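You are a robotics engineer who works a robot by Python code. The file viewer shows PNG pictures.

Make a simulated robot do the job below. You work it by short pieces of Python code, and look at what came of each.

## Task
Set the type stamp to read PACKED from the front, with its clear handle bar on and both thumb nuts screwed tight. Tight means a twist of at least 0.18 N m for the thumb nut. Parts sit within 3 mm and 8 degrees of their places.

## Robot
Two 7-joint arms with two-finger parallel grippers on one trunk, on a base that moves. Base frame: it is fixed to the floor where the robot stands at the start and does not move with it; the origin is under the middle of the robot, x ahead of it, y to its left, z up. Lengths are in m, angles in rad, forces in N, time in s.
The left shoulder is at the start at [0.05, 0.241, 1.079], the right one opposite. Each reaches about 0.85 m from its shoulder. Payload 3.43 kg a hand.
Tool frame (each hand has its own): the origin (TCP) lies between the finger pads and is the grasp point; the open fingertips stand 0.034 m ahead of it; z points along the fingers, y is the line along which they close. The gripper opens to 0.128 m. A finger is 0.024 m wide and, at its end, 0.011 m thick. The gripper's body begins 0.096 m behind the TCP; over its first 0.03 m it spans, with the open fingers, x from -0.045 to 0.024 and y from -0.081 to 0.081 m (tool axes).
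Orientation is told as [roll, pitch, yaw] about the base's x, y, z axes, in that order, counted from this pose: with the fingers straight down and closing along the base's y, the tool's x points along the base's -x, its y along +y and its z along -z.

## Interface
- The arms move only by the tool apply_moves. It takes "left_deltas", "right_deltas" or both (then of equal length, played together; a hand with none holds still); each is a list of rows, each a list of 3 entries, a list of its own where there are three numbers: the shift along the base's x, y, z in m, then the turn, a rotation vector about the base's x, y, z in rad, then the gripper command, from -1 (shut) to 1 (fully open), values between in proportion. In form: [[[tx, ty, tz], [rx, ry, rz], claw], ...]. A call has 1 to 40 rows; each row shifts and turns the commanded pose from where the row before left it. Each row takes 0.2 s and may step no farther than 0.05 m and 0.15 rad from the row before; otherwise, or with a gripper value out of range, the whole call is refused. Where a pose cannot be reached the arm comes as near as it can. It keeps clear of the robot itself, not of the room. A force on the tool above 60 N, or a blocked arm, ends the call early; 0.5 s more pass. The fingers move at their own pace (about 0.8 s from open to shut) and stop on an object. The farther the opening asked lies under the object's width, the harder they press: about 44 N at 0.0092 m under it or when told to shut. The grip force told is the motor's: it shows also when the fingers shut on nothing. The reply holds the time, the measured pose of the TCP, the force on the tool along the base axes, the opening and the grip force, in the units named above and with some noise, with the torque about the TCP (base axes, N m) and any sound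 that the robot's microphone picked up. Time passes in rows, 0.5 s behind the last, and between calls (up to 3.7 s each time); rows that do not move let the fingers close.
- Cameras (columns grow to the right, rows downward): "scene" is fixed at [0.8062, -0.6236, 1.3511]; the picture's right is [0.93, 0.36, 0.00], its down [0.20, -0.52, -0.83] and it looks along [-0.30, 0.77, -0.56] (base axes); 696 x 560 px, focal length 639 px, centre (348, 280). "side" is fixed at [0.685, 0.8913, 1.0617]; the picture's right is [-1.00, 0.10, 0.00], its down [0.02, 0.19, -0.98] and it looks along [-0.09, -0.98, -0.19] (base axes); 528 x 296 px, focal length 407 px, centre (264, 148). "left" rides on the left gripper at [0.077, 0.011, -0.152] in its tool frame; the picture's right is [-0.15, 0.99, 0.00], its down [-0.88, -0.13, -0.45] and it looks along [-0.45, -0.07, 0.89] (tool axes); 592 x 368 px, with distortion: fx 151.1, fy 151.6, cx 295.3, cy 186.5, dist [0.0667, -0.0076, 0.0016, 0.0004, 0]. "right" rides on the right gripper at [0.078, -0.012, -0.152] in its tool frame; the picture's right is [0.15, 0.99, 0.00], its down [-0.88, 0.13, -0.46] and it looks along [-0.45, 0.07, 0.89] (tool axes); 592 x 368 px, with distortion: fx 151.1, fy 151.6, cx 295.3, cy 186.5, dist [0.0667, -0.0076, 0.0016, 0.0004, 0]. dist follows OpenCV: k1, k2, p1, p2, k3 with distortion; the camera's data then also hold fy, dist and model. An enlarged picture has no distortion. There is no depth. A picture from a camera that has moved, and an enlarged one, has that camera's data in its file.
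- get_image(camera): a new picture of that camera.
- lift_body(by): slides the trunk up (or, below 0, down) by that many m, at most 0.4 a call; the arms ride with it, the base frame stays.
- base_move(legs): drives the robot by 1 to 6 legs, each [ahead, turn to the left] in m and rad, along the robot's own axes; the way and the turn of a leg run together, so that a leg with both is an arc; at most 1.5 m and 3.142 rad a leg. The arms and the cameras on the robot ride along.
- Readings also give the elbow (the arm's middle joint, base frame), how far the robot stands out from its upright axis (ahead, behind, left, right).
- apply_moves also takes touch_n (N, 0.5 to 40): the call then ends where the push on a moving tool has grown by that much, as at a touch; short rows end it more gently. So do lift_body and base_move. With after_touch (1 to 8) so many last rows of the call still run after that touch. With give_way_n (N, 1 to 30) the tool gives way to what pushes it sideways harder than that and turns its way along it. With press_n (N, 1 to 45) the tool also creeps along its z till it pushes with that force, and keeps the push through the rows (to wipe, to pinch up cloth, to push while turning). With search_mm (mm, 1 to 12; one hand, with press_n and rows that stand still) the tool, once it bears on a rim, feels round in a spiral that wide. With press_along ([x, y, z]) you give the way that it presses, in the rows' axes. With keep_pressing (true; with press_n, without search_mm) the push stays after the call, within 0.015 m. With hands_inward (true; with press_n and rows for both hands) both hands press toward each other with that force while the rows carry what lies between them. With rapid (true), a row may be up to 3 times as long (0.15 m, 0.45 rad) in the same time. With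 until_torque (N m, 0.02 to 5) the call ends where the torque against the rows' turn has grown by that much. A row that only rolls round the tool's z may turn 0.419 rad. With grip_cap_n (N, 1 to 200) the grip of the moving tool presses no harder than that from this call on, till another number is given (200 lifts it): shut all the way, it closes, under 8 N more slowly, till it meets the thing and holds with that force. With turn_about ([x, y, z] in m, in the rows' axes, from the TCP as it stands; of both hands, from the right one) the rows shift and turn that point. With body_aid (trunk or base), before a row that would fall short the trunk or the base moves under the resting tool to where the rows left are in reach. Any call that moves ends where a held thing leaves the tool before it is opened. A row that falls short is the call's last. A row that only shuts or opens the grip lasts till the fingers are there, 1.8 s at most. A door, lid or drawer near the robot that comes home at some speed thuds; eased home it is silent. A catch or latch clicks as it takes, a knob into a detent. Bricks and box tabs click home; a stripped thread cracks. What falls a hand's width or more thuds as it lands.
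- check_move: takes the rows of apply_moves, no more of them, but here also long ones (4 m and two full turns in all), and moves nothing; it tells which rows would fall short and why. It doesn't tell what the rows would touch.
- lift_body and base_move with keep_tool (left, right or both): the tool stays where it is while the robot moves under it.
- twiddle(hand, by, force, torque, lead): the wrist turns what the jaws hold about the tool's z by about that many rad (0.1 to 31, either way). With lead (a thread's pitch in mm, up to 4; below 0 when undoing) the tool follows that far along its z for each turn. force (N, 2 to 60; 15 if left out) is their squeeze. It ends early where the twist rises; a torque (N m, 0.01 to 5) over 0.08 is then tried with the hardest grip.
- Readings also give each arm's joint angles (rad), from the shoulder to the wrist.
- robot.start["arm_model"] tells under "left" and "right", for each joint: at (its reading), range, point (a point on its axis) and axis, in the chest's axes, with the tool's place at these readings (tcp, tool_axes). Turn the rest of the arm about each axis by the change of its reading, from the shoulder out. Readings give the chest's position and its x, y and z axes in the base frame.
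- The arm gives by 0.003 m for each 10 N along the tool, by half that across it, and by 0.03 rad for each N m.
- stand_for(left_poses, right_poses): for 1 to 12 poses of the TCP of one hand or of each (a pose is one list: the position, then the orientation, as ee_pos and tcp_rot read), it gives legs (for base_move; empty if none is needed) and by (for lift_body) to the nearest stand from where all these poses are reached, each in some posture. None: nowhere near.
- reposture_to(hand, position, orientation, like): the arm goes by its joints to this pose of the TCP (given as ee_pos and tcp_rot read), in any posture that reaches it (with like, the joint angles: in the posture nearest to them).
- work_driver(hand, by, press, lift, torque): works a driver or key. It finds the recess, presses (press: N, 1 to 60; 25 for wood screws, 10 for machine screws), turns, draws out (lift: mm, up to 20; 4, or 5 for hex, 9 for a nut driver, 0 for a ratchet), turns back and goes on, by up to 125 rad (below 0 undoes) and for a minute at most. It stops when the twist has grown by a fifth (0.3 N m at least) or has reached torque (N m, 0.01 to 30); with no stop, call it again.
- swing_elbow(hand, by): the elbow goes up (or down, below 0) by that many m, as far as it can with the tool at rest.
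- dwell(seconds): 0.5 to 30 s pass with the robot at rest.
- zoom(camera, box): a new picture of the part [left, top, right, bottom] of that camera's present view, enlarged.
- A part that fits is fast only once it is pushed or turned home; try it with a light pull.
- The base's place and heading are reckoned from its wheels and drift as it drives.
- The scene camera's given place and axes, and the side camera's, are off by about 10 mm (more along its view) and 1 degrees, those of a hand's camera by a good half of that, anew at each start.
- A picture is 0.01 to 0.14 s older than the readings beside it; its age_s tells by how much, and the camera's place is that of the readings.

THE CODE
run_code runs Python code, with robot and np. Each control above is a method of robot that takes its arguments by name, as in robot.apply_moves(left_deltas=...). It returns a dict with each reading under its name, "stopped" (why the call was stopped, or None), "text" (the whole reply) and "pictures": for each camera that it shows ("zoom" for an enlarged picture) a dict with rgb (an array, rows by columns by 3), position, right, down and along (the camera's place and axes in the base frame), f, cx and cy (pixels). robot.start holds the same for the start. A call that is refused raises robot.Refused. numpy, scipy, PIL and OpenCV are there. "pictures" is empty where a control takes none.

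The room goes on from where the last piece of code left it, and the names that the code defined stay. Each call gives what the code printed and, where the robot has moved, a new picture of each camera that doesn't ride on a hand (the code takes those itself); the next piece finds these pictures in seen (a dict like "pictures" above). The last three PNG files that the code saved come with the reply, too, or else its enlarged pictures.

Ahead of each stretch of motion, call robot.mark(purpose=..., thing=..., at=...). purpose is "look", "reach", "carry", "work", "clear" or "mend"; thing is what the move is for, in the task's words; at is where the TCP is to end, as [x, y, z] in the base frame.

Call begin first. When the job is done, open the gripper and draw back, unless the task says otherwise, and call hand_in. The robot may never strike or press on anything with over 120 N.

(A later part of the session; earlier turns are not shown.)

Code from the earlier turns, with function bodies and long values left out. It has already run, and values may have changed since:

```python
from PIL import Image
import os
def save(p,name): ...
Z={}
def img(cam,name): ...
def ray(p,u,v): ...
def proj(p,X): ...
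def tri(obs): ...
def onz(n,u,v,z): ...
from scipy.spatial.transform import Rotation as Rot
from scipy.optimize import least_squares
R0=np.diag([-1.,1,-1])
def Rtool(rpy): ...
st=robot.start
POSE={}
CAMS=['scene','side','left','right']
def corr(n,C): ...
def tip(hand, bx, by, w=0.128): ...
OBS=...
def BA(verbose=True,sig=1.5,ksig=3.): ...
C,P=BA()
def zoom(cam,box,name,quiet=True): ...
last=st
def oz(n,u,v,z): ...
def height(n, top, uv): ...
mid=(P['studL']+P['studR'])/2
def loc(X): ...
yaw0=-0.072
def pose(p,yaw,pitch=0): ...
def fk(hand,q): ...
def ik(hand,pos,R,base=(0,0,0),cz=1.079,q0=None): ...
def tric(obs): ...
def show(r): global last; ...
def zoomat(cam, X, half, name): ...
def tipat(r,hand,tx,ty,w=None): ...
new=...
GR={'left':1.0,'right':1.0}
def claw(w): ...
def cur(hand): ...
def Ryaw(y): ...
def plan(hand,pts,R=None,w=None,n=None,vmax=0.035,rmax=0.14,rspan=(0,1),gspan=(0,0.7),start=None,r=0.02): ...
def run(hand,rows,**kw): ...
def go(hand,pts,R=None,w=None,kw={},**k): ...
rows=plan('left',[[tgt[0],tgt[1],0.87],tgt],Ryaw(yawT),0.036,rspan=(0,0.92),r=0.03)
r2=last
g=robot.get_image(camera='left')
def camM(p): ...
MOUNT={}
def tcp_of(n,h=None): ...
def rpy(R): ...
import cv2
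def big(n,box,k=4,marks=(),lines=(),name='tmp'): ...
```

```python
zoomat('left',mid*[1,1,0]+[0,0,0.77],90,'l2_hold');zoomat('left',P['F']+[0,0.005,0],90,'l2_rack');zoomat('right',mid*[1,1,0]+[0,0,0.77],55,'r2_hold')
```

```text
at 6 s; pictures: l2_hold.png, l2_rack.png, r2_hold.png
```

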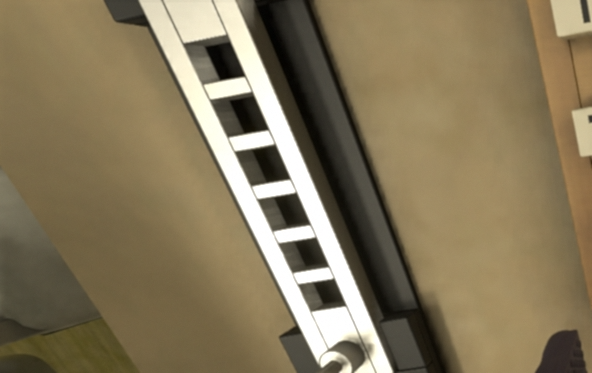

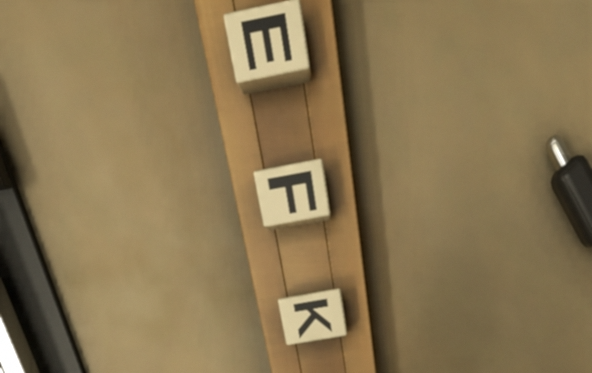

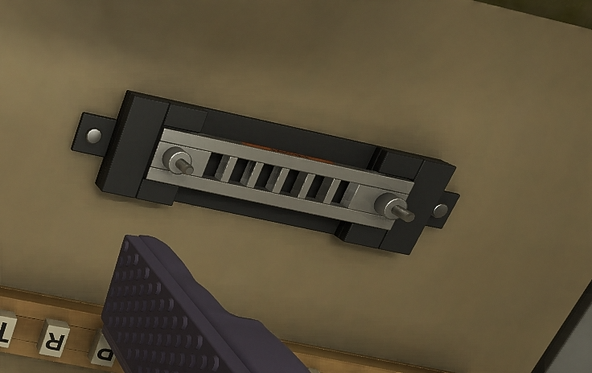

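```python
from scipy.ndimage import map_coordinates, gaussian_filter
GRAY={}
def gray(n):
    if n not in GRAY or GRAY[n][0] is not Z[n]['rgb']: GRAY[n]=(Z[n]['rgb'],gaussian_filter(np.asarray(Z[n]['rgb']).astype(float).mean(2),0.8))
    return GRAY[n][1]
def projv(p,X):
    d=np.atleast_2d(X)-p['position'];z=d@p['along'];return np.c_[p['cx']+p['f']*(d@p['right'])/z,p['cy']+p['f']*(d@p['down'])/z]
def edge(n,a,b,R=4,pol=0,thr=4):
    """offset of the strongest edge from the picture segment a-b; returns a point on it and the normal"""
    g=gray(n);L=np.linalg.norm(b-a)
    if L<4: return None
    t=(b-a)/L;nn=np.array([t[1],-t[0]]);s=np.linspace(0.2,0.8,max(3,int(L*0.6)));o=np.arange(-R-1,R+1.01,0.25)
    Q=a+s[:,None,None]*(b-a)+o[None,:,None]*nn
    if Q.min()<1 or Q[...,0].max()>g.shape[1]-2 or Q[...,1].max()>g.shape[0]-2: return None
    pr=map_coordinates(g,[Q[...,1]-0.5,Q[...,0]-0.5],order=1).mean(0);d=np.gradient(pr,0.25);d=gaussian_filter(d,2)
    e=np.abs(d) if pol==0 else d*pol
    i=np.argmax(e[4:-4])+4
    if e[i]<thr or i<=4 or i>=len(o)-5: return None
    den=e[i-1]-2*e[i]+e[i+1];x=o[i]+(0.25*0.5*(e[i-1]-e[i+1])/den if den<0 else 0)
    return (a+b)/2+x*nn,nn
def Rz(a): c,s=np.cos(a),np.sin(a);return np.array([[c,-s,0],[s,c,0],[0,0,1]])
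PK=np.array([42.5,25.5,8.5,-8.5,-25.5,-42.5])/1000
LET='ACDEFKLPRT'
V0={'stamp':np.array([mid[0],mid[1],0.7675,yaw0]),'zt':np.array([0.7773]),'pock':np.array([0.0079,0.0063]),'head':np.array([0.011,0.0075]),'crad':np.array([0.0295,0.104,-0.003]),'stud':np.array([0.027]),'stand0':np.zeros(6)}
for k in LET: V0[k]=np.array([P[k][0],P[k][1],yaw0])
for c in CAMS: V0[c]=C[c].copy()
for k in['rivL','rivR','hole1','hole2','knob','nut1','nut2']: V0[k]=P[k].copy()
def SP(V,x,y,z=0): s=V['stamp'];return s[:3]+Rz(s[3])@np.array([x,y,z])
def TP(V,k,a,b): t=V[k];return np.array([t[0],t[1],V['zt'][0]])+Rz(t[2])@np.array([a*V['head'][0],b*V['head'][1],0])
sg={'+':1,'-':-1}
def pt(V,k):
    if isinstance(k,tuple):
        if k[0]=='S': return SP(V,*k[1:])
        if k[0]=='T': return TP(V,*k[1:])
        if k[0]=='K': return SP(V,k[2]*V['pock'][0],PK[k[1]]+k[3]*V['pock'][1])
        if k[0]=='F':
            _,g,h,tx,ty,w=k;t,R=tcp_of(GROUPPIC[g][h],h);w=V[w][0] if isinstance(w,str) else w
            return gpose(V,g,h,t+R@np.array([tx*V['fw'][0],ty*w/2,0.034]))
    if k in LET: return TP(V,k,0,0)
    if k=='studL': return SP(V,0,0.07,V['stud'][0])
    if k=='studR': return SP(V,0,-0.07,V['stud'][0])
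    if k[:2]=='st': return SP(V,sg[k[2]]*0.016,sg[k[3]]*0.082)
    if k[:2]=='cr': c=V['crad'];return SP(V,sg[k[2]]*c[0],sg[k[3]]*c[1],c[2])
    return V[k]
V0['fw']=np.array([0.0115])
GROUP={}; GROUPPIC={0:{'left':'l0','right':'r0'},1:{'left':'l1_hold'},2:{'left':'l2_P','right':'r2_hold'}}
def grp(n): return int(''.join(ch for ch in n.split('_')[0] if ch.isdigit()) or 0)
def gT(V,g,h):
    t,_=tcp_of(GROUPPIC[g][h],h);v=V.get('g%d%s'%(g,h),np.zeros(6));R=Rot.from_rotvec(v[3:]).as_matrix();T=t+v[:3]-R@t
    if g==0:
        s=V['stand0'];R2=Rot.from_rotvec(s[3:]).as_matrix();c=np.array([0,0,1.0]);R,T=R2@R,R2@(T-c)+c+s[:3]
    return R,T
def gpose(V,g,h,X): R,T=gT(V,g,h);return R@X+T
def cam(V,n):
    p=corr(n,V);h=POSE[n][0]
    if h in('left','right') and grp(n) in GROUPPIC and h in GROUPPIC[grp(n)]:
        R,T=gT(V,grp(n),h);p['position']=R@p['position']+T
        for a in('right','down','along'): p[a]=R@p[a]
    return p
PO=[(n,k,np.array([u,v],float),1.5) for k in OBS for n,u,v in OBS[k]]
PO+=[('l1_hold',k,np.array(uv,float),1.5) for k,uv in new.items()]
fk_=[('s_lf',424,334,'left',1,1),('s_lf',497,342,'left',-1,1),('s_lf',305,520,'left',-1,-1),('s_rf',514,232,'right',1,1),('s_rf',589,243,'right',-1,1),('s_rf',254,464,'right',-1,-1),
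('d_f',196,236,'left',-1,-1),('d_f',235,236,'left',1,-1),('d_f',289,262,'left',-1,1),('d_f',133,82,'right',-1,-1),('d_f',160,82,'right',1,-1),
('l_f',142,106,'left',1,-1),('l_f',157,150,'left',-1,-1),('l_f',433,67,'left',1,1),('l_f',433,112,'left',-1,1),('r_f',152,79,'right',1,-1),('r_f',153,125,'right',-1,-1),('r_f',428,116,'right',1,1),('r_f',417,162,'right',-1,1)]
V0['wo']=np.array([0.128])
PO+=[(n,('F',0,h,a,b,'wo'),np.array([u,v],float),2.) for n,u,v,h,a,b in fk_]
PO+=[(n,('F',1,'left',a,b,'wo'),np.array([u,v],float),2.5) for n,u,v,a,b in [('s1_lf',375,206,1,1),('s1_lf',464,218,-1,1),('s1_lf',298,428,-1,-1),('d1_f',180,197,-1,-1),('d1_f',251,196,1,-1)]]
V0['w2l']=np.array([0.041]);V0['w2s']=np.array([0.052]);V0['w2d']=np.array([0.052])
PO+=[(n,('F',2,'left',a,b,w),np.array([u,v],float),1.5) for n,u,v,a,b,w in [('l2_P',190,236,1,-1,'w2l'),('l2_P',381,209,1,1,'w2l'),('s2_P',209,236.5,-1,-1,'w2s'),('s2_P',245,180,1,-1,'w2s'),('s2_P',427,299.5,-1,1,'w2s'),('d2_P',207,145,1,1,'w2d'),('d2_P',357,142,1,-1,'w2d')]]
PO+=[('l2_P',('T','P',a,b),np.array(uv,float),1.5) for a,b,uv in[(-1,1,(246,197)),(1,1,(340,184)),(1,-1,(347,243)),(-1,-1,(256,257))]]
PO+=[('l2_P',('T','L',a,b),np.array(uv,float),1.5) for a,b,uv in[(-1,1,(217,43)),(1,1,(318,29)),(1,-1,(326,96)),(-1,-1,(229,110))]]
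PO+=[('s2_P',('T','P',a,b),np.array(uv,float),1.5) for a,b,uv in[(-1,-1,(286,296)),(1,-1,(374,321)),(1,1,(395,283)),(-1,1,(309,259))]]
PO+=[('l2_rack',k,np.array(uv,float),3.) for k,uv in dict(E=(266,40),F=(292,192),K=(312,318)).items()]
PO+=[('r2_hold',k,np.array(uv,float),1.5) for k,uv in {'st--':(164,128),'st-+':(415,181),'st++':(390,229),'st+-':(147,178),'cr--':(127,91),'cr-+':(455,166),'cr++':(409,254),'cr+-':(103,191),'rivR':(94,136),'rivL':(439,211),'studL':(409,217),'studR':(188,170)}.items()]
PO+=[('l2_hold',('K',i,a,b),np.array(uv,float),2.5) for i,a,b,uv in[(0,-1,1,(184,44)),(0,1,1,(228,36)),(5,-1,-1,(312,311)),(5,1,-1,(345,306))]]
EO=[]
PRI={'scene':np.r_[.007,.007,.012,.012,.012,.012],'side':np.r_[.007,.007,.012,.012,.012,.012],'left':np.r_[.004,.004,.007,.007,.007,.007],'right':np.r_[.004,.004,.007,.007,.007,.007],'stand0':np.r_[.003,.003,.0007,.001,.001,.004]}
for g in GROUPPIC:
    for h in GROUPPIC[g]: V0['g%d%s'%(g,h)]=np.zeros(6);PRI['g%d%s'%(g,h)]=np.r_[.0004,.0004,.0004,.0012,.0012,.0012]
PM={k:np.zeros(6) for k in PRI}
for k in LET: PRI[k]=np.r_[1,1,0.01];PM[k]=V0[k].copy()
for k,s in dict(head=.0001,pock=.0003,wo=.001,fw=.0005).items(): PRI[k]=s;PM[k]=V0[k].copy()
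def solve(V,free=None):
    keys=list(V) if free is None else free;idx=np.cumsum([0]+[len(V[k]) for k in keys])
    def un(x): W=dict(V);W.update({k:x[idx[i]:idx[i+1]] for i,k in enumerate(keys)});return W
    ns=set(o[0] for o in PO+EO)
    def f(x):
        W=un(x);cs={n:cam(W,n) for n in ns};r=[];cache={}
        def pp(k):
            if k not in cache: cache[k]=pt(W,k)
            return cache[k]
        for n,k,uv,s in PO: r+=list((proj(cs[n],pp(k))-uv)/s)
        for n,k1,k2,q,nn,s in EO: r.append((projv(cs[n],[pp(k1),pp(k2)]).mean(0)-q)@nn/s)
        for k in PRI:
            if k in keys: r+=list((W[k]-PM[k])/PRI[k])
        return np.array(r)
    s=least_squares(f,np.concatenate([V[k] for k in keys]),loss='soft_l1',x_scale=0.001,max_nfev=12)
    sd=np.sqrt(np.diag(np.linalg.pinv(s.jac.T@s.jac)));print('rms',np.sqrt(np.mean(s.fun**2)))
    return un(s.x),un(sd)
import time;t0=time.time()
V,SD=solve(V0);print(time.time()-t0)
for k in V: print(k,V[k],(SD[k]*1000).round(2))
print([(n,k,(proj(cam(V,n),pt(V,k))-uv).round(0).tolist()) for n,k,uv,s in PO if np.abs(proj(cam(V,n),pt(V,k))-uv).max()>2.5])
```

```text
rms 0.61808553490422
15.501843929290771
stamp [ 0.5299  0.1268  0.7683 -0.0694] [0.59 0.47 0.6  2.36]
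zt [0.7787] [0.6]
pock [0.0079 0.0061] [0.27 0.29]
head [0.011  0.0075] [0.08 0.08]
crad [ 0.0297  0.1043 -0.0032] [0.19 0.31 0.39]
stud [0.0271] [0.48]
stand0 [0.0008 0.0002 0.0003 0.0002 0.     0.0005] [0.71 1.27 0.6  0.92 0.89 1.94]
A [ 0.6729  0.299  -0.072 ] [ 0.89  1.01 10.  ]
C [ 0.6702  0.263  -0.072 ] [ 0.83  0.99 10.  ]
D [ 0.6678  0.2268 -0.072 ] [ 0.81  1.   10.  ]
E [ 0.6653  0.1914 -0.072 ] [ 0.79  0.76 10.  ]
F [ 0.6627  0.1556 -0.072 ] [ 0.78  0.79 10.  ]
K [ 0.6599  0.1193 -0.072 ] [ 0.82  0.76 10.  ]
L [ 0.6577  0.0833 -0.074 ] [0.64 0.46 8.39]
P [ 0.6552  0.0478 -0.0728] [0.64 0.44 7.86]
R [ 0.6525  0.012  -0.072 ] [ 0.88  0.84 10.  ]
T [ 0.6502 -0.0243 -0.072 ] [ 0.89  0.8  10.  ]
scene [-0.0025 -0.0066 -0.0136 -0.0139  0.0057  0.0094] [2.24 1.82 1.8  2.03 2.47 2.28]
side [-0.0019  0.0052  0.0249  0.0079 -0.0071  0.0076] [2.05 1.58 1.83 1.89 2.53 2.66]
left [ 0.0032 -0.0057  0.0019 -0.0116  0.0034 -0.002 ] [0.56 0.67 0.64 2.91 2.41 2.22]
right [-0.0001  0.004  -0.0074 -0.0001  0.0107  0.0135] [1.   1.05 1.54 3.03 2.86 3.01]
rivL [0.538  0.2435 0.7556] [0.82 0.75 0.87]
rivR [0.5216 0.0101 0.7548] [0.75 0.72 0.89]
hole1 [ 0.4553 -0.1288  0.7533] [0.97 0.94 1.  ]
hole2 [ 0.5917 -0.0942  0.7533] [0.88 0.89 0.99]
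knob [ 0.5238 -0.1108  0.8029] [0.94 1.08 1.18]
nut1 [ 0.7271 -0.1459  0.7629] [0.98 1.4  1.71]
nut2 [0.9191 0.1181 0.7628] [0.95 1.05 1.11]
fw [0.0116] [0.16]
wo [0.1298] [0.58]
w2l [0.0417] [0.48]
w2s [0.0532] [0.45]
w2d [0.0526] [0.76]
g0left [-0.0001  0.0002  0.0002  0.0005  0.0001  0.0001] [0.38 0.43 0.39 1.25 1.14 1.13]
g0right [ 0.0001 -0.0002 -0.     -0.0009  0.0002 -0.0004] [0.38 0.43 0.37 1.47 1.16 1.21]
g1left [ 0.     -0.0002  0.     -0.0003 -0.0006  0.0002] [0.36 0.42 0.35 1.17 1.3  1.15]
g2left [ 0.0005  0.     -0.0004  0.0002  0.0003 -0.0003] [0.61 0.37 0.53 1.2  1.22 1.19]
g2right [ 0.0001  0.0002  0.0002  0.0016 -0.0003  0.0001] [0.39 0.45 0.46 2.04 1.17 1.16]
[('r_all', 'studR', [-1.0, 5.0]), ('s_hold', 'st+-', [-3.0, 0.0]), ('l_hold', 'st+-', [1.0, -3.0]), ('s_hold', 'cr++', [-0.0, 3.0]), ('r_f', ('F', 0, 'right', -1, 1, 'wo'), [-1.0, -4.0]), ('r2_hold', 'cr--', [8.0, 5.0])]
at 6 s; pictures: none, as the robot has not moved
```

```python
def here(hand):
    p=robot.get_image(camera=hand)['pictures'][hand];return tcp_of(p,hand)
def cur(hand): return here(hand)
yawR=-0.0715;yawT=yawR-np.pi/2
OFF=0.004;ZG=V['zt'][0]-0.008+0.034
def grasp_pos(k): return np.array([V[k][0],V[k][1],ZG])+Rz(yawR)@[0,-OFF,0]
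GR['left']=claw(0.036)
t,R=here('left');t=t+V['g2left'][:3]
robot.mark(purpose='reach',thing='type P',at=grasp_pos('P').tolist())
r=go('left',[grasp_pos('P')],Ryaw(yawT),start=(t,R),n=4)
print(grasp_pos('P'));t,R=here('left');print(t,rpy(R))
zoomat('left',pt(V,'P')+[0,0,0.0],50,'l3_P');zoomat('scene',pt(V,'P'),45,'s3_P');zoomat('side',pt(V,'P'),36,'d3_P')
```

```text
t 6.9 stopped None
left [0.6548 0.0441 0.8043] [ 0.005  0.002 -1.647] F [0.6, 0.5, -0.1] T [0.0, -0.02, -0.02] w 0.0357 g 0.0
right [ 0.4918 -0.1367  1.101 ] [ 0.002  0.002 -0.002] F [0.4, 0.3, 0.0] T [0.0, 0.02, 0.01] w 0.1283 g 0.0
[0.6549 0.0438 0.8047]
[0.6548 0.044  0.8034] [ 0.0058  0.0028 -1.6456]
at 7 s; pictures: scene, side, l3_P.png, s3_P.png, d3_P.png
```

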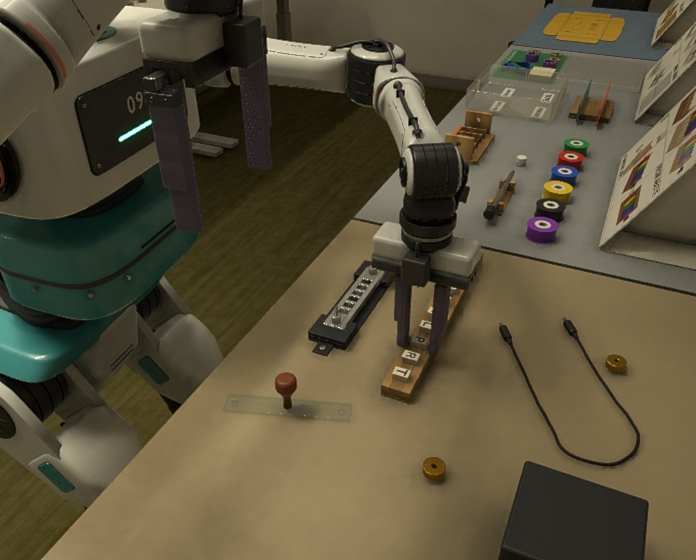

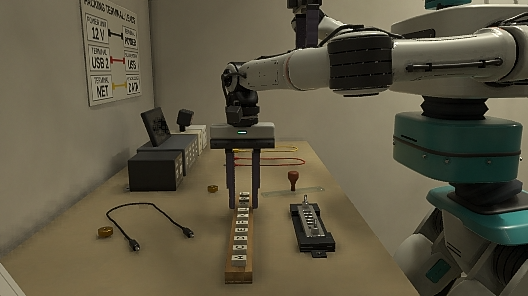

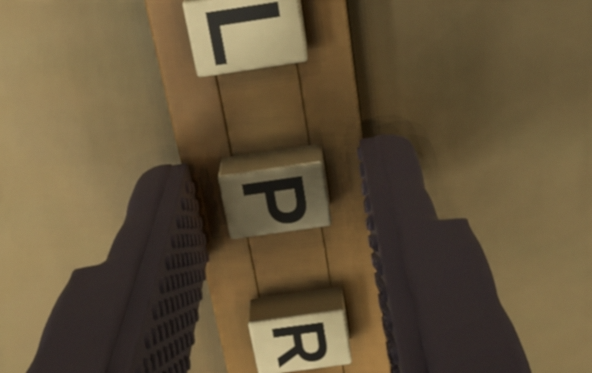

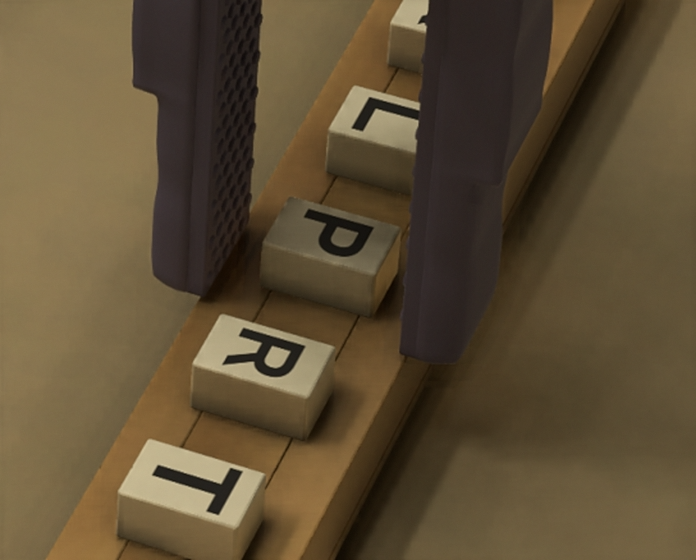

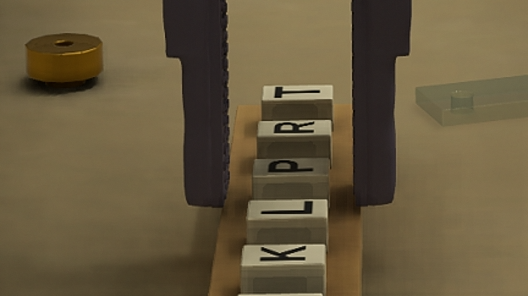

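```python
def addgroup(g,h,n):
    GROUPPIC.setdefault(g,{})[h]=n;k='g%d%s'%(g,h);V[k]=np.zeros(6);PRI[k]=np.r_[.0004,.0004,.0004,.0012,.0012,.0012];PM[k]=np.zeros(6)
addgroup(3,'left','l3_P');V['w3']=np.array([0.0365])
PO+=[(n,('F',3,'left',a,b,'w3'),np.array([u,v],float),1.5) for n,u,v,a,b in [('l3_P',186,164,1,-1),('l3_P',362,140,1,1),('s3_P',200,296,-1,-1),('s3_P',246,226,1,-1),('s3_P',401,353,-1,1),('d3_P',221,207,1,1),('d3_P',359,206,1,-1)]]
PO+=[('l3_P',('T','P',a,b),np.array(uv,float),1.5) for a,b,uv in[(-1,1,(219,174)),(1,1,(323,161)),(1,-1,(330,225)),(-1,-1,(230,239))]]
PO+=[('s3_P',('T','P',a,b),np.array(uv,float),1.5) for a,b,uv in[(-1,-1,(261,247)),(1,-1,(374,278)),(1,1,(401,229)),(-1,1,(290,198))]]
PO=[o for o in PO if not(o[0]=='r2_hold' and o[1]=='cr--')]
V,SD=solve(V)
for k in['stamp','zt','P','left','g3left','w3']: print(k,V[k],(SD[k]*1000).round(2))
print([(n,k,(proj(cam(V,n),pt(V,k))-uv).round(0).tolist()) for n,k,uv,s in PO if '3' in n])
t,R=here('left');t=t+V['g3left'][:3];rel=R.T@(pt(V,'P')-t);print('type top in tool',rel)
```

```text
rms 0.5698030137029425
stamp [ 0.5296  0.1271  0.7683 -0.0691] [0.39 0.44 0.46 2.29]
zt [0.7785] [0.41]
P [ 0.6549  0.0479 -0.0768] [0.32 0.39 6.89]
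left [ 0.0032 -0.0054  0.0019 -0.0105  0.0038 -0.002 ] [0.5  0.53 0.61 2.33 2.25 2.13]
g3left [-0.0001 -0.0003  0.     -0.0001 -0.      0.    ] [0.31 0.37 0.34 1.21 1.19 1.19]
w3 [0.0386] [0.31]
[('l3_P', ('F', 3, 'left', 1, -1, 'w3'), [-1.0, 0.0]), ('l3_P', ('F', 3, 'left', 1, 1, 'w3'), [-0.0, -0.0]), ('s3_P', ('F', 3, 'left', -1, -1, 'w3'), [1.0, 0.0]), ('s3_P', ('F', 3, 'left', 1, -1, 'w3'), [-0.0, -4.0]), ('s3_P', ('F', 3, 'left', -1, 1, 'w3'), [1.0, 2.0]), ('d3_P', ('F', 3, 'left', 1, 1, 'w3'), [1.0, -0.0]), ('d3_P', ('F', 3, 'left', 1, -1, 'w3'), [-2.0, -0.0]), ('l3_P', ('T', 'P', -1, 1), [-1.0, 1.0]), ('l3_P', ('T', 'P', 1, 1), [0.0, -0.0]), ('l3_P', ('T', 'P', 1, -1), [2.0, 0.0]), ('l3_P', ('T', 'P', -1, -1), [1.0, -0.0]), ('s3_P', ('T', 'P', -1, -1), [-0.0, -3.0]), ('s3_P', ('T', 'P', 1, -1), [0.0, -1.0]), ('s3_P', ('T', 'P', 1, 1), [0.0, -1.0]), ('s3_P', ('T', 'P', -1, 1), [-1.0, -2.0])]
type top in tool [ 0.0041 -0.0003  0.025 ]
at 7 s; pictures: none, as the robot has not moved
```

```python
Z3=[0,0,0]
r=run('left',[[Z3,Z3,-1.0]],grip_cap_n=20)
t,R=here('left');print(t,rpy(R))
zoomat('left',pt(V,'P')+[0,0,0.0],50,'l4_P');
```

```text
t 8.3 stopped None
left [0.6552 0.0459 0.8049] [ 0.003  0.007 -1.646] F [-0.9, 1.3, 0.2] T [-0.04, -0.02, -0.01] w 0.0211 g 17.1
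right [ 0.4916 -0.1366  1.1013] [ 0.002  0.002 -0.002] F [-0.1, -0.4, -0.1] T [0.0, -0.01, 0.01] w 0.1283 g 0.1
[0.655  0.044  0.8045] [ 0.0032  0.0059 -1.6463]
at 8 s; pictures: scene, side, l4_P.png
```

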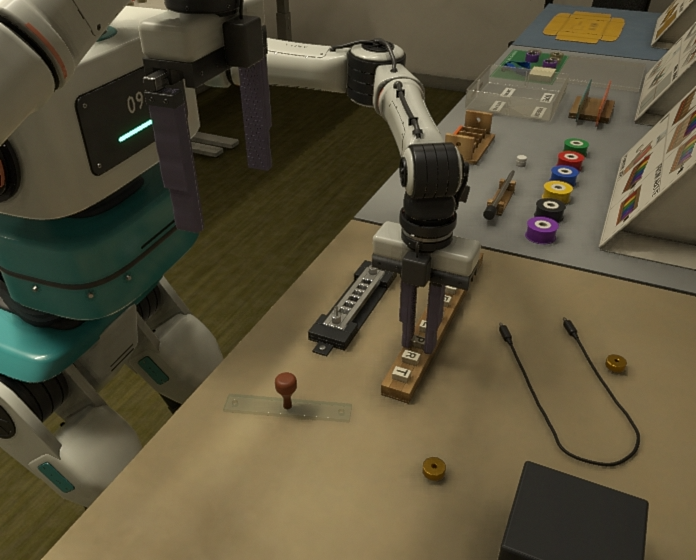

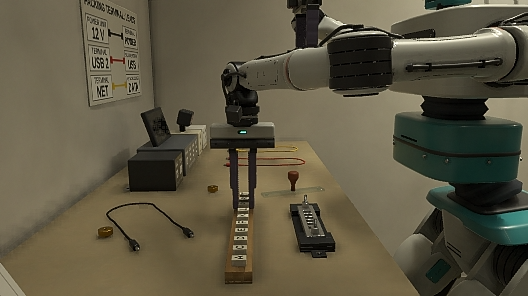

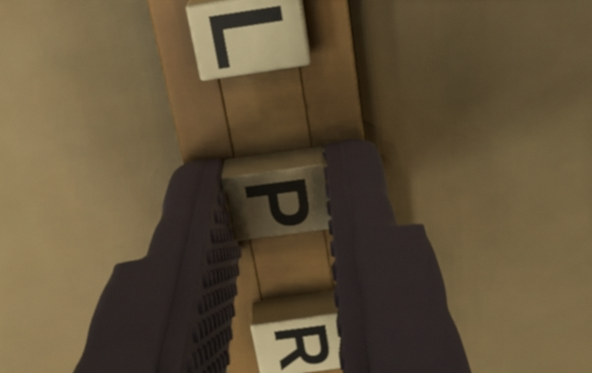

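```python
yawS=V['stamp'][3]
def pocket_tcp(i,z,off=OFF): q=SP(V,0,PK[i]-off);q[2]=z;return q
t,R=here('left');tg=pocket_tcp(0,0.8245)
robot.mark(purpose='carry',thing='type P',at=pocket_tcp(0,0.8045).tolist())
rows=plan('left',[t+[0,0,0.04],[tg[0],tg[1],0.8445],tg],Ryaw(yawS-np.pi/2),start=(t,R),vmax=0.024,r=0.018)
print(len(rows));r=run('left',rows)
t,R=here('left');print(tg,t,rpy(R))
c=SP(V,0,PK[0],0.008)
zoomat('left',c,50,'l5_P');zoomat('scene',c,45,'s5_P');zoomat('side',c,36,'d5_P');
```

```text
13
t 11.3 stopped None
left [0.5326 0.1663 0.826 ] [-0.001  0.003 -1.637] F [-0.4, 0.4, 0.6] T [0.0, 0.0, 0.03] w 0.0211 g 16.6
right [ 0.4916 -0.1367  1.1013] [ 0.002  0.002 -0.002] F [-0.3, 0.7, 0.4] T [0.02, 0.01, -0.02] w 0.1283 g 0.1
[0.5322 0.1655 0.8245] [0.5315 0.1657 0.8239] [-0.0032  0.0021 -1.6379]
at 11 s; pictures: scene, side, l5_P.png, s5_P.png, d5_P.png
```

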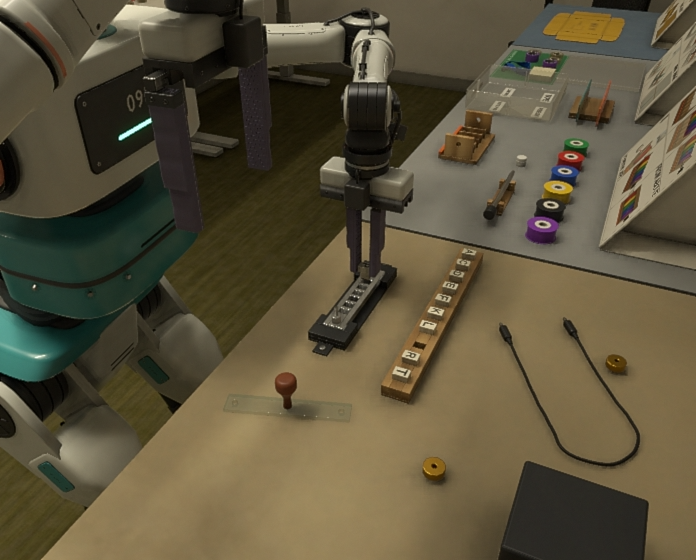

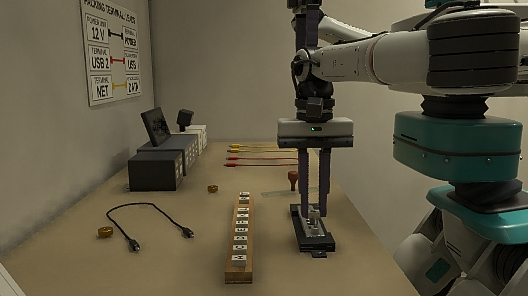

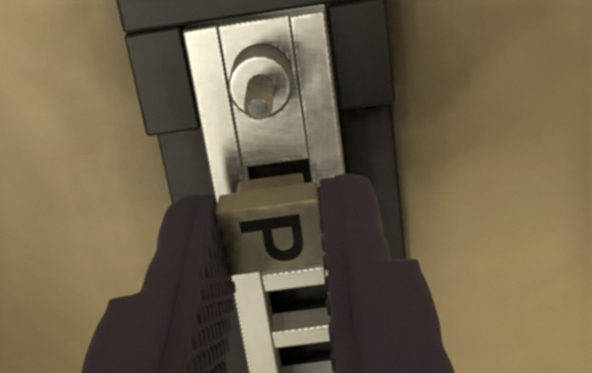

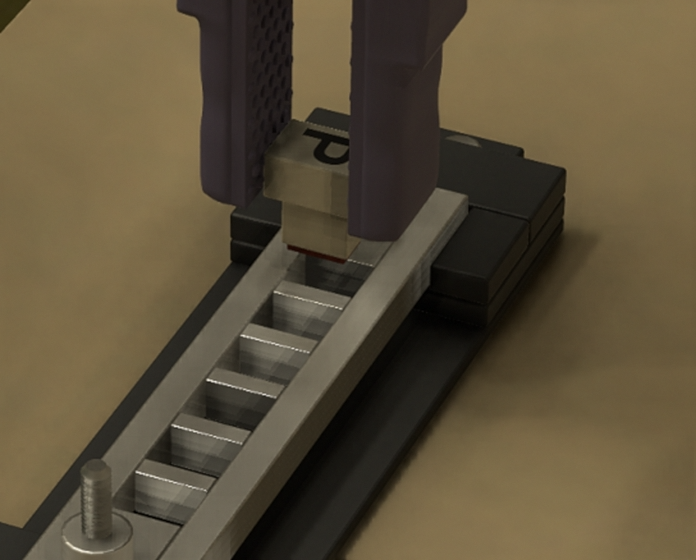

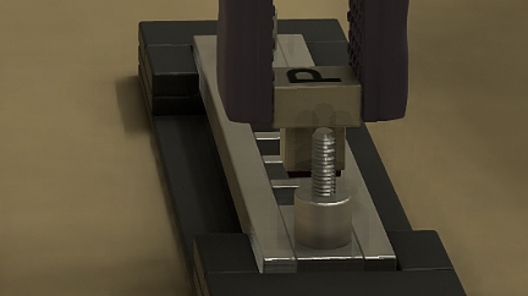

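```python
def stamp_lines(V):
    L=[(('S',a*.016,-.082),('S',a*.016,.082)) for a in(1,-1)]+[(('S',-.016,b*.082),('S',.016,b*.082)) for b in(1,-1)]
    for i in range(6):
        c=[('K',i,-1,-1),('K',i,1,-1),('K',i,1,1),('K',i,-1,1)];L+=[(c[j],c[(j+1)%4]) for j in range(4)]
    return L
def over(n,box,k,segs,name,marks=()):
    p=cam(V,n);big(n,box,k,lines=[tuple(projv(p,[a,b])) for a,b in segs],marks=marks,name=name)
segs=[(pt(V,a),pt(V,b)) for a,b in stamp_lines(V)]
over('l5_P',(170,0,400,373),3,segs,'a');big('s5_P',(220,100,420,330),4,name='b');big('d5_P',(230,50,410,280),4,name='c')
```

```text
at 11 s; pictures: a.png, b.png, c.png
```

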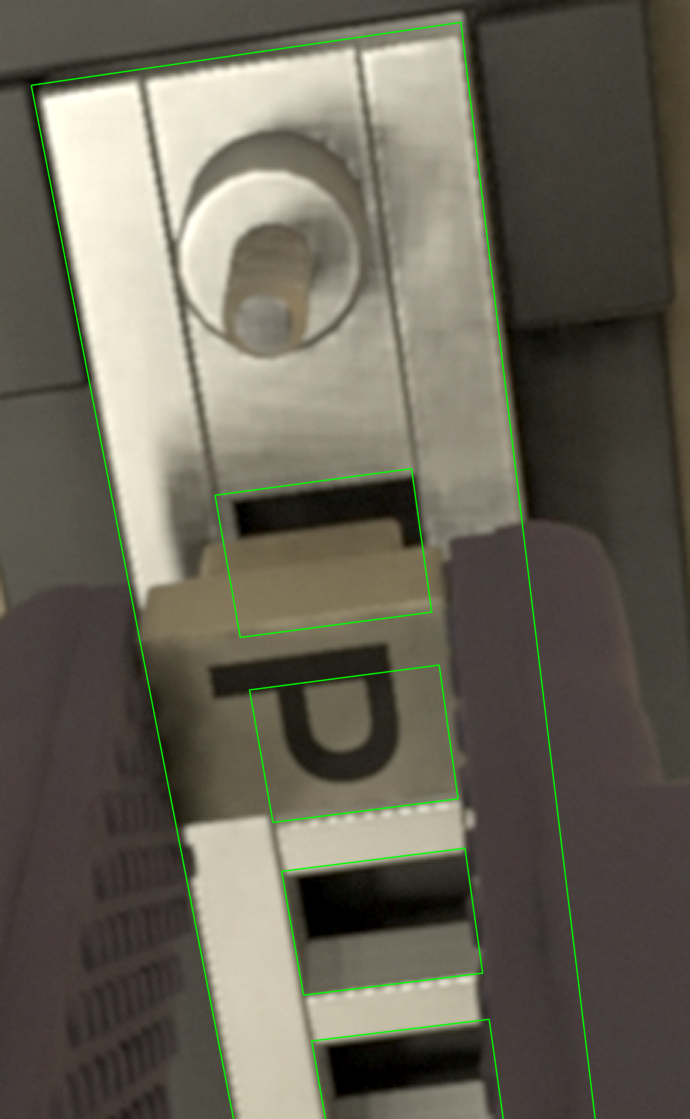

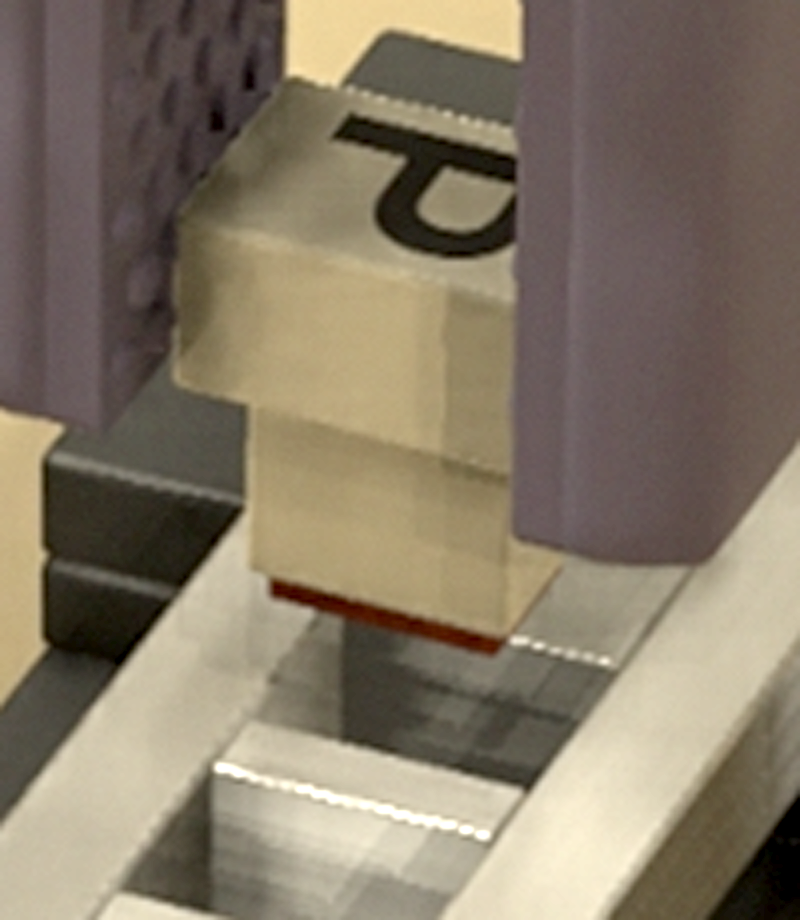

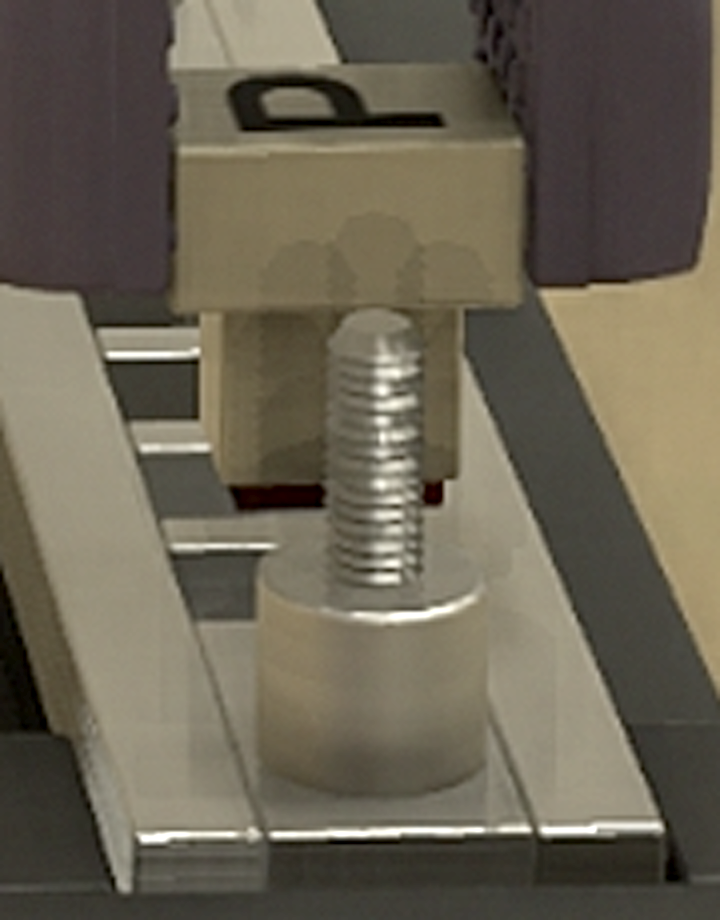

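```python
_pt=pt
def pt(V,k):
    if isinstance(k,tuple) and k[0]=='H':
        _,key,part,a,b=k;h=V[key];R=Rot.from_rotvec([h[4],h[5],0]).as_matrix()@Rz(h[3]);s=V['shank']
        q={'top':[a*0.011,b*0.0075,0],'neck':[a*0.011,b*0.0075,-0.010],'tip':[a*s[0],b*s[1],-s[2]]}[part]
        return h[:3]+R@q
    return _pt(V,k)
addgroup(5,'left','l5_P');V['shank']=np.array([0.0075,0.006,0.022])
t,R=tcp_of('l5_P');V['h5']=np.r_[t+R@[0.004,0,0.026],yawS,0,0]
PRI['h5']=np.r_[1,1,1,.005,.01,.005];PM['h5']=V['h5'].copy()
def add(n,items,s=1.2):
    for k,uv in items: PO.append((n,k,np.array(uv,float),s))
H=lambda part,a,b,key='h5':('H',key,part,a,b)
add('l5_P',[(H('tip',-1,1),(238.3,181.7)),(H('tip',1,1),(302.7,172.3)),(H('top',1,1),(318,199)),(H('top',-1,-1),(230,274.7)),(H('neck',-1,1),(219,196.3)),(H('neck',1,1),(317,182)),
 (('K',0,-1,1),(242.3,165.7)),(('K',0,1,1),(308,158)),(('K',2,-1,1),(264.3,290.7)),(('K',2,1,1),(325.3,283.3)),(('K',2,-1,-1),(271.7,332.3)),(('K',3,-1,1),(274.3,347.3)),(('K',1,-1,-1),(261.3,275)),('studL',(257.7,106.7)),('st-+',(182.5,30.5)),('st++',(324.5,11))])
add('s5_P',[(H('tip',-1,-1),(283,243)),(H('tip',1,-1),(346.75,258)),(H('tip',1,1),(360.5,240)),(H('top',-1,-1),(264.5,155.5)),(H('top',-1,1),(293,119.25)),(H('neck',-1,-1),(263.25,195.5)),
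 (('K',1,-1,1),(273.75,291.75)),(('K',0,-1,-1),(283,280.5)),(('K',0,1,-1),(351,297.5)),(('K',1,1,1),(342.5,309)),(('K',0,1,1),(373.75,265.75)),('studR',(96,466))])
add('d5_P',[(H('tip',1,1),(285,171.75)),(H('tip',-1,1),(345,170.25)),(H('top',1,1),(273.75,87.5)),(H('top',-1,1),(361,85.75)),(H('neck',1,1),(273,127.5)),(H('neck',-1,1),(360,126.75)),('st++',(263.5,259)),('st-+',(396,257)),('studL',(324,130))])
V,SD=solve(V)
for k in['stamp','zt','pock','shank','left','g5left','h5']: print(k,V[k],(SD[k]*1000).round(2))
print([(n,k,(proj(cam(V,n),pt(V,k))-uv).round(0).tolist()) for n,k,uv,s in PO if '5' in n and np.abs(proj(cam(V,n),pt(V,k))-uv).max()>1.5])
tipc=pt(V,H('tip',0,0));d=Rz(-V['stamp'][3])@(tipc-SP(V,0,PK[0]));print('tip rel pocket',d*1000)
t,R=tcp_of('l5_P');t=t+V['g5left'][:3];print('held in tool',R.T@(V['h5'][:3]-t))
```

```text
rms 0.6468949394047732
stamp [ 0.5296  0.1269  0.7682 -0.0697] [0.28 0.36 0.38 1.96]
zt [0.7783] [0.4]
pock [0.0079 0.0062] [0.09 0.11]
shank [0.0074 0.0049 0.0228] [0.13 0.37 0.31]
left [ 0.0031 -0.0055  0.0014 -0.011   0.0046 -0.0022] [0.46 0.49 0.49 2.06 2.05 1.95]
g5left [-0.0001  0.0003  0.0002  0.0001 -0.      0.0002] [0.29 0.37 0.41 1.19 1.18 1.17]
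h5 [ 0.5316  0.1697  0.7993 -0.0685  0.0022  0.0031] [0.32 0.39 0.37 4.72 8.01 5.12]
[('l5_P', ('H', 'h5', 'tip', 1, 1), [-0.0, 2.0]), ('l5_P', ('H', 'h5', 'top', -1, -1), [-3.0, 2.0]), ('s5_P', ('H', 'h5', 'tip', 1, -1), [1.0, 2.0]), ('s5_P', ('H', 'h5', 'tip', 1, 1), [6.0, -5.0])]
tip rel pocket [-1.0655  0.3184  8.3099]
held in tool [ 0.0036 -0.      0.0248]
at 11 s; pictures: none, as the robot has not moved
```

```python
def insert(hand,corr_xy,depth,rot=(0,0,0),first=0.003,touch=6,step=0.003):
    g=GR[hand];rows=[[[float(corr_xy[0]),float(corr_xy[1]),-first],[float(a) for a in rot],g]]
    n=int(np.ceil((depth-first)/step))
    rows+=[[[0,0,-(depth-first)/n],Z3,g]]*n
    return run(hand,rows,touch_n=touch)
cx=-(Rz(V['stamp'][3])@d)
r=insert('left',cx,0.0213)
t,R=here('left');print(t,rpy(R));print(r['text'][:300])
c=SP(V,0,PK[0],0.005)
zoomat('left',c,50,'l6_P');zoomat('scene',c,45,'s6_P');zoomat('side',c,36,'d6_P');
```

```text
t 13.2 stopped None
left [0.5329 0.1644 0.8064] [ 0.001 -0.003 -1.637] F [0.0, -0.6, 0.5] T [0.02, 0.04, 0.0] w 0.0211 g 16.5
right [ 0.4915 -0.1367  1.1013] [ 0.002  0.002 -0.002] F [0.7, 0.0, -0.1] T [-0.01, -0.01, 0.02] w 0.1283 g 0.0
[0.5333 0.1648 0.8045] [-0.0003 -0.0066 -1.6377]
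time: 13.2
left_ee_pos: [0.5329, 0.1644, 0.8064]
left_tcp_rot: [0.001, -0.003, -1.637]
left_wrist_force: [0.0, -0.6, 0.5]
left_ft_torque: [0.02, 0.04, 0.0]
left_width: 0.0211
left_gripper_force: 16.5
left_joint angles: [1.48, 0.787, -1.602, 2.058, 1.47, -1.513, -0.361]
left_elbow: [0.4274, 0.4457, 1
at 13 s; pictures: scene, side, l6_P.png, s6_P.png, d6_P.png
```

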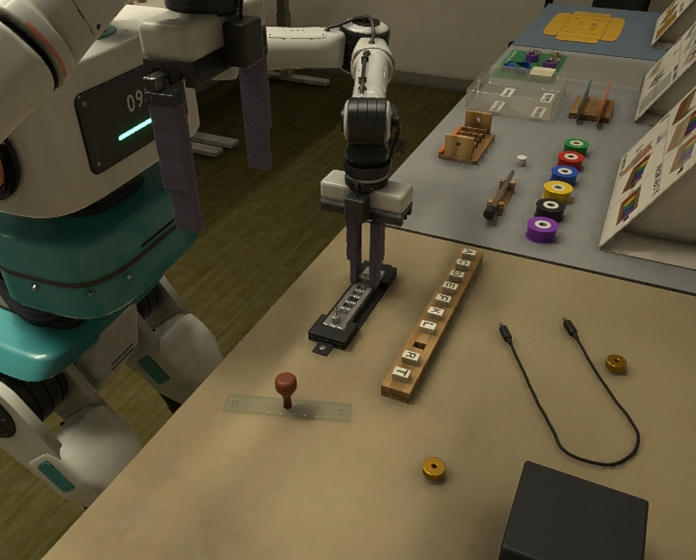

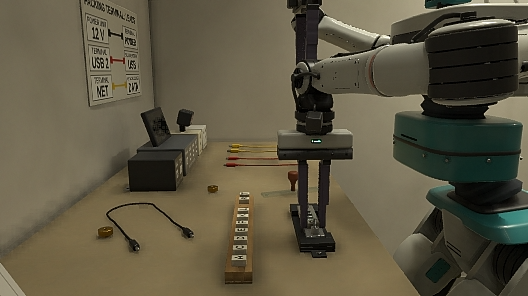

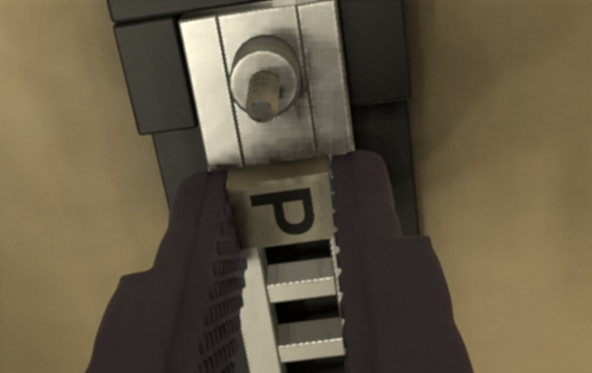

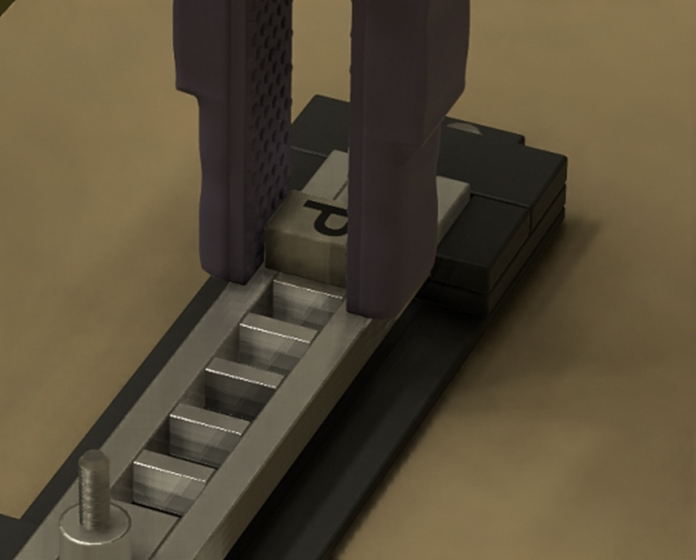

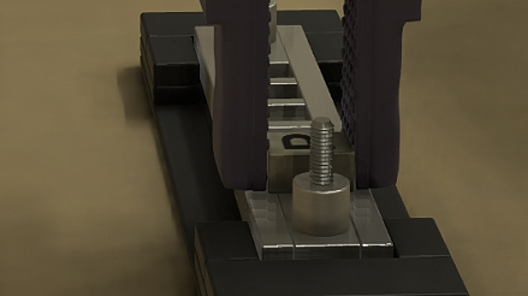

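```python
def release(hand,dz,w):
    g=GR[hand];rows=([[[0,0,-dz],Z3,g]] if dz>0 else [])+[[Z3,Z3,claw(w)]]
    return run(hand,rows)
def to_type(k):
    t,R=here('left');g=grasp_pos(k)
    robot.mark(purpose='reach',thing='type '+k,at=g.tolist())
    rows=plan('left',[[t[0],t[1],0.852],[g[0],g[1],0.848],g+[0,0,0.0005]],Ryaw(yawT),start=(t,R),vmax=0.028,r=0.018)
    return run('left',rows)
def fit_rect(n,x0,z,hx,hy,edges='-x +x -y',Rs=(10,4,3),name='a'):
    p=cam(V,n);x=np.array(x0,float)
    E={'-x':((-1,-1),(-1,1)),'+x':((1,-1),(1,1)),'-y':((-1,-1),(1,-1)),'+y':((-1,1),(1,1))}
    c=lambda x,ab:np.array([x[0],x[1],z])+Rz(x[2])@[ab[0]*hx,ab[1]*hy,0]
    for R_ in Rs:
        ob=[]
        for e in edges.split():
            a,b=E[e];a=np.array(a,float);b=np.array(b,float)
            for s0,s1 in((0,0.55),(0.45,1)):
                A,B=a+(b-a)*s0,a+(b-a)*s1;q=edge(n,*projv(p,[c(x,A),c(x,B)]),R=R_,thr=2)
                if q: ob.append((A,B)+q)
        f=lambda y:np.array([(projv(p,[c(y,A),c(y,B)]).mean(0)-q)@nn for A,B,q,nn in ob]+[(y[2]-x0[2])/0.02,(y[0]-x0[0])/.005,(y[1]-x0[1])/.005])
        s=least_squares(f,x,loss='soft_l1',x_scale=[.001,.001,.01]);x=s.x
    print('fit',x,'moved',(x-x0).round(4),'res',s.fun.round(1))
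    q=projv(p,[c(x,ab) for ab in((-1,-1),(1,-1),(1,1),(-1,1))]);m=q.mean(0).astype(int)
    big(n,(max(m[0]-130,0),max(m[1]-100,0),m[0]+130,m[1]+100),3,lines=[(q[i-1],q[i]) for i in range(4)],name=name)
    return x
PIC=[6]
def nxt(): PIC[0]+=1;return PIC[0]
def see_type(k):
    n='l%d_%s'%(nxt(),k);zoomat('left',pt(V,k),50,n);os.remove(n+'.png')
    V[k]=fit_rect(n,V[k],V['zt'][0],0.011,0.0075);t,R=tcp_of(n)
    print('tcp',t,rpy(R),'want',grasp_pos(k),'type in tool',R.T@(pt(V,k)-t))
robot.mark(purpose='clear',thing='type P',at=[0.533,0.165,0.803])
release('left',0.0012,0.036)
to_type('A');see_type('A')
zoomat('scene',SP(V,0,0.02,0.005),60,'s7_st');zoomat('side',pt(V,'A'),40,'d7_A');
```

```text
t 13.9 stopped None
left [0.5328 0.1653 0.8028] [-0.001 -0.003 -1.637] F [0.3, 0.3, 0.7] T [-0.02, 0.01, 0.02] w 0.0363 g 0.1
right [ 0.4917 -0.1367  1.101 ] [ 0.002  0.002 -0.002] F [0.5, 0.2, 0.5] T [-0.01, 0.03, -0.01] w 0.1283 g 0.1
t 17.0 stopped None
left [0.672  0.2962 0.8073] [-0.001  0.005 -1.639] F [0.3, 0.4, -0.4] T [-0.01, 0.02, 0.03] w 0.0363 g 0.0
right [ 0.4916 -0.1367  1.1013] [ 0.002  0.002 -0.002] F [0.0, 0.2, -0.3] T [0.01, 0.02, 0.01] w 0.1283 g 0.0
fit [ 0.6734  0.2986 -0.0725] moved [ 0.0008 -0.0009 -0.0005] res [ 0.4  0.3 -0.7 -0.1  0.1 -0.1 -0.   0.2 -0.2]
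tcp [0.6727 0.2955 0.8056] [-0.0021  0.0032 -1.6377] want [0.6731 0.2946 0.8047] type in tool [0.0031 0.0005 0.0272]
at 17 s; pictures: scene, side, a.png, s7_st.png, d7_A.png
```

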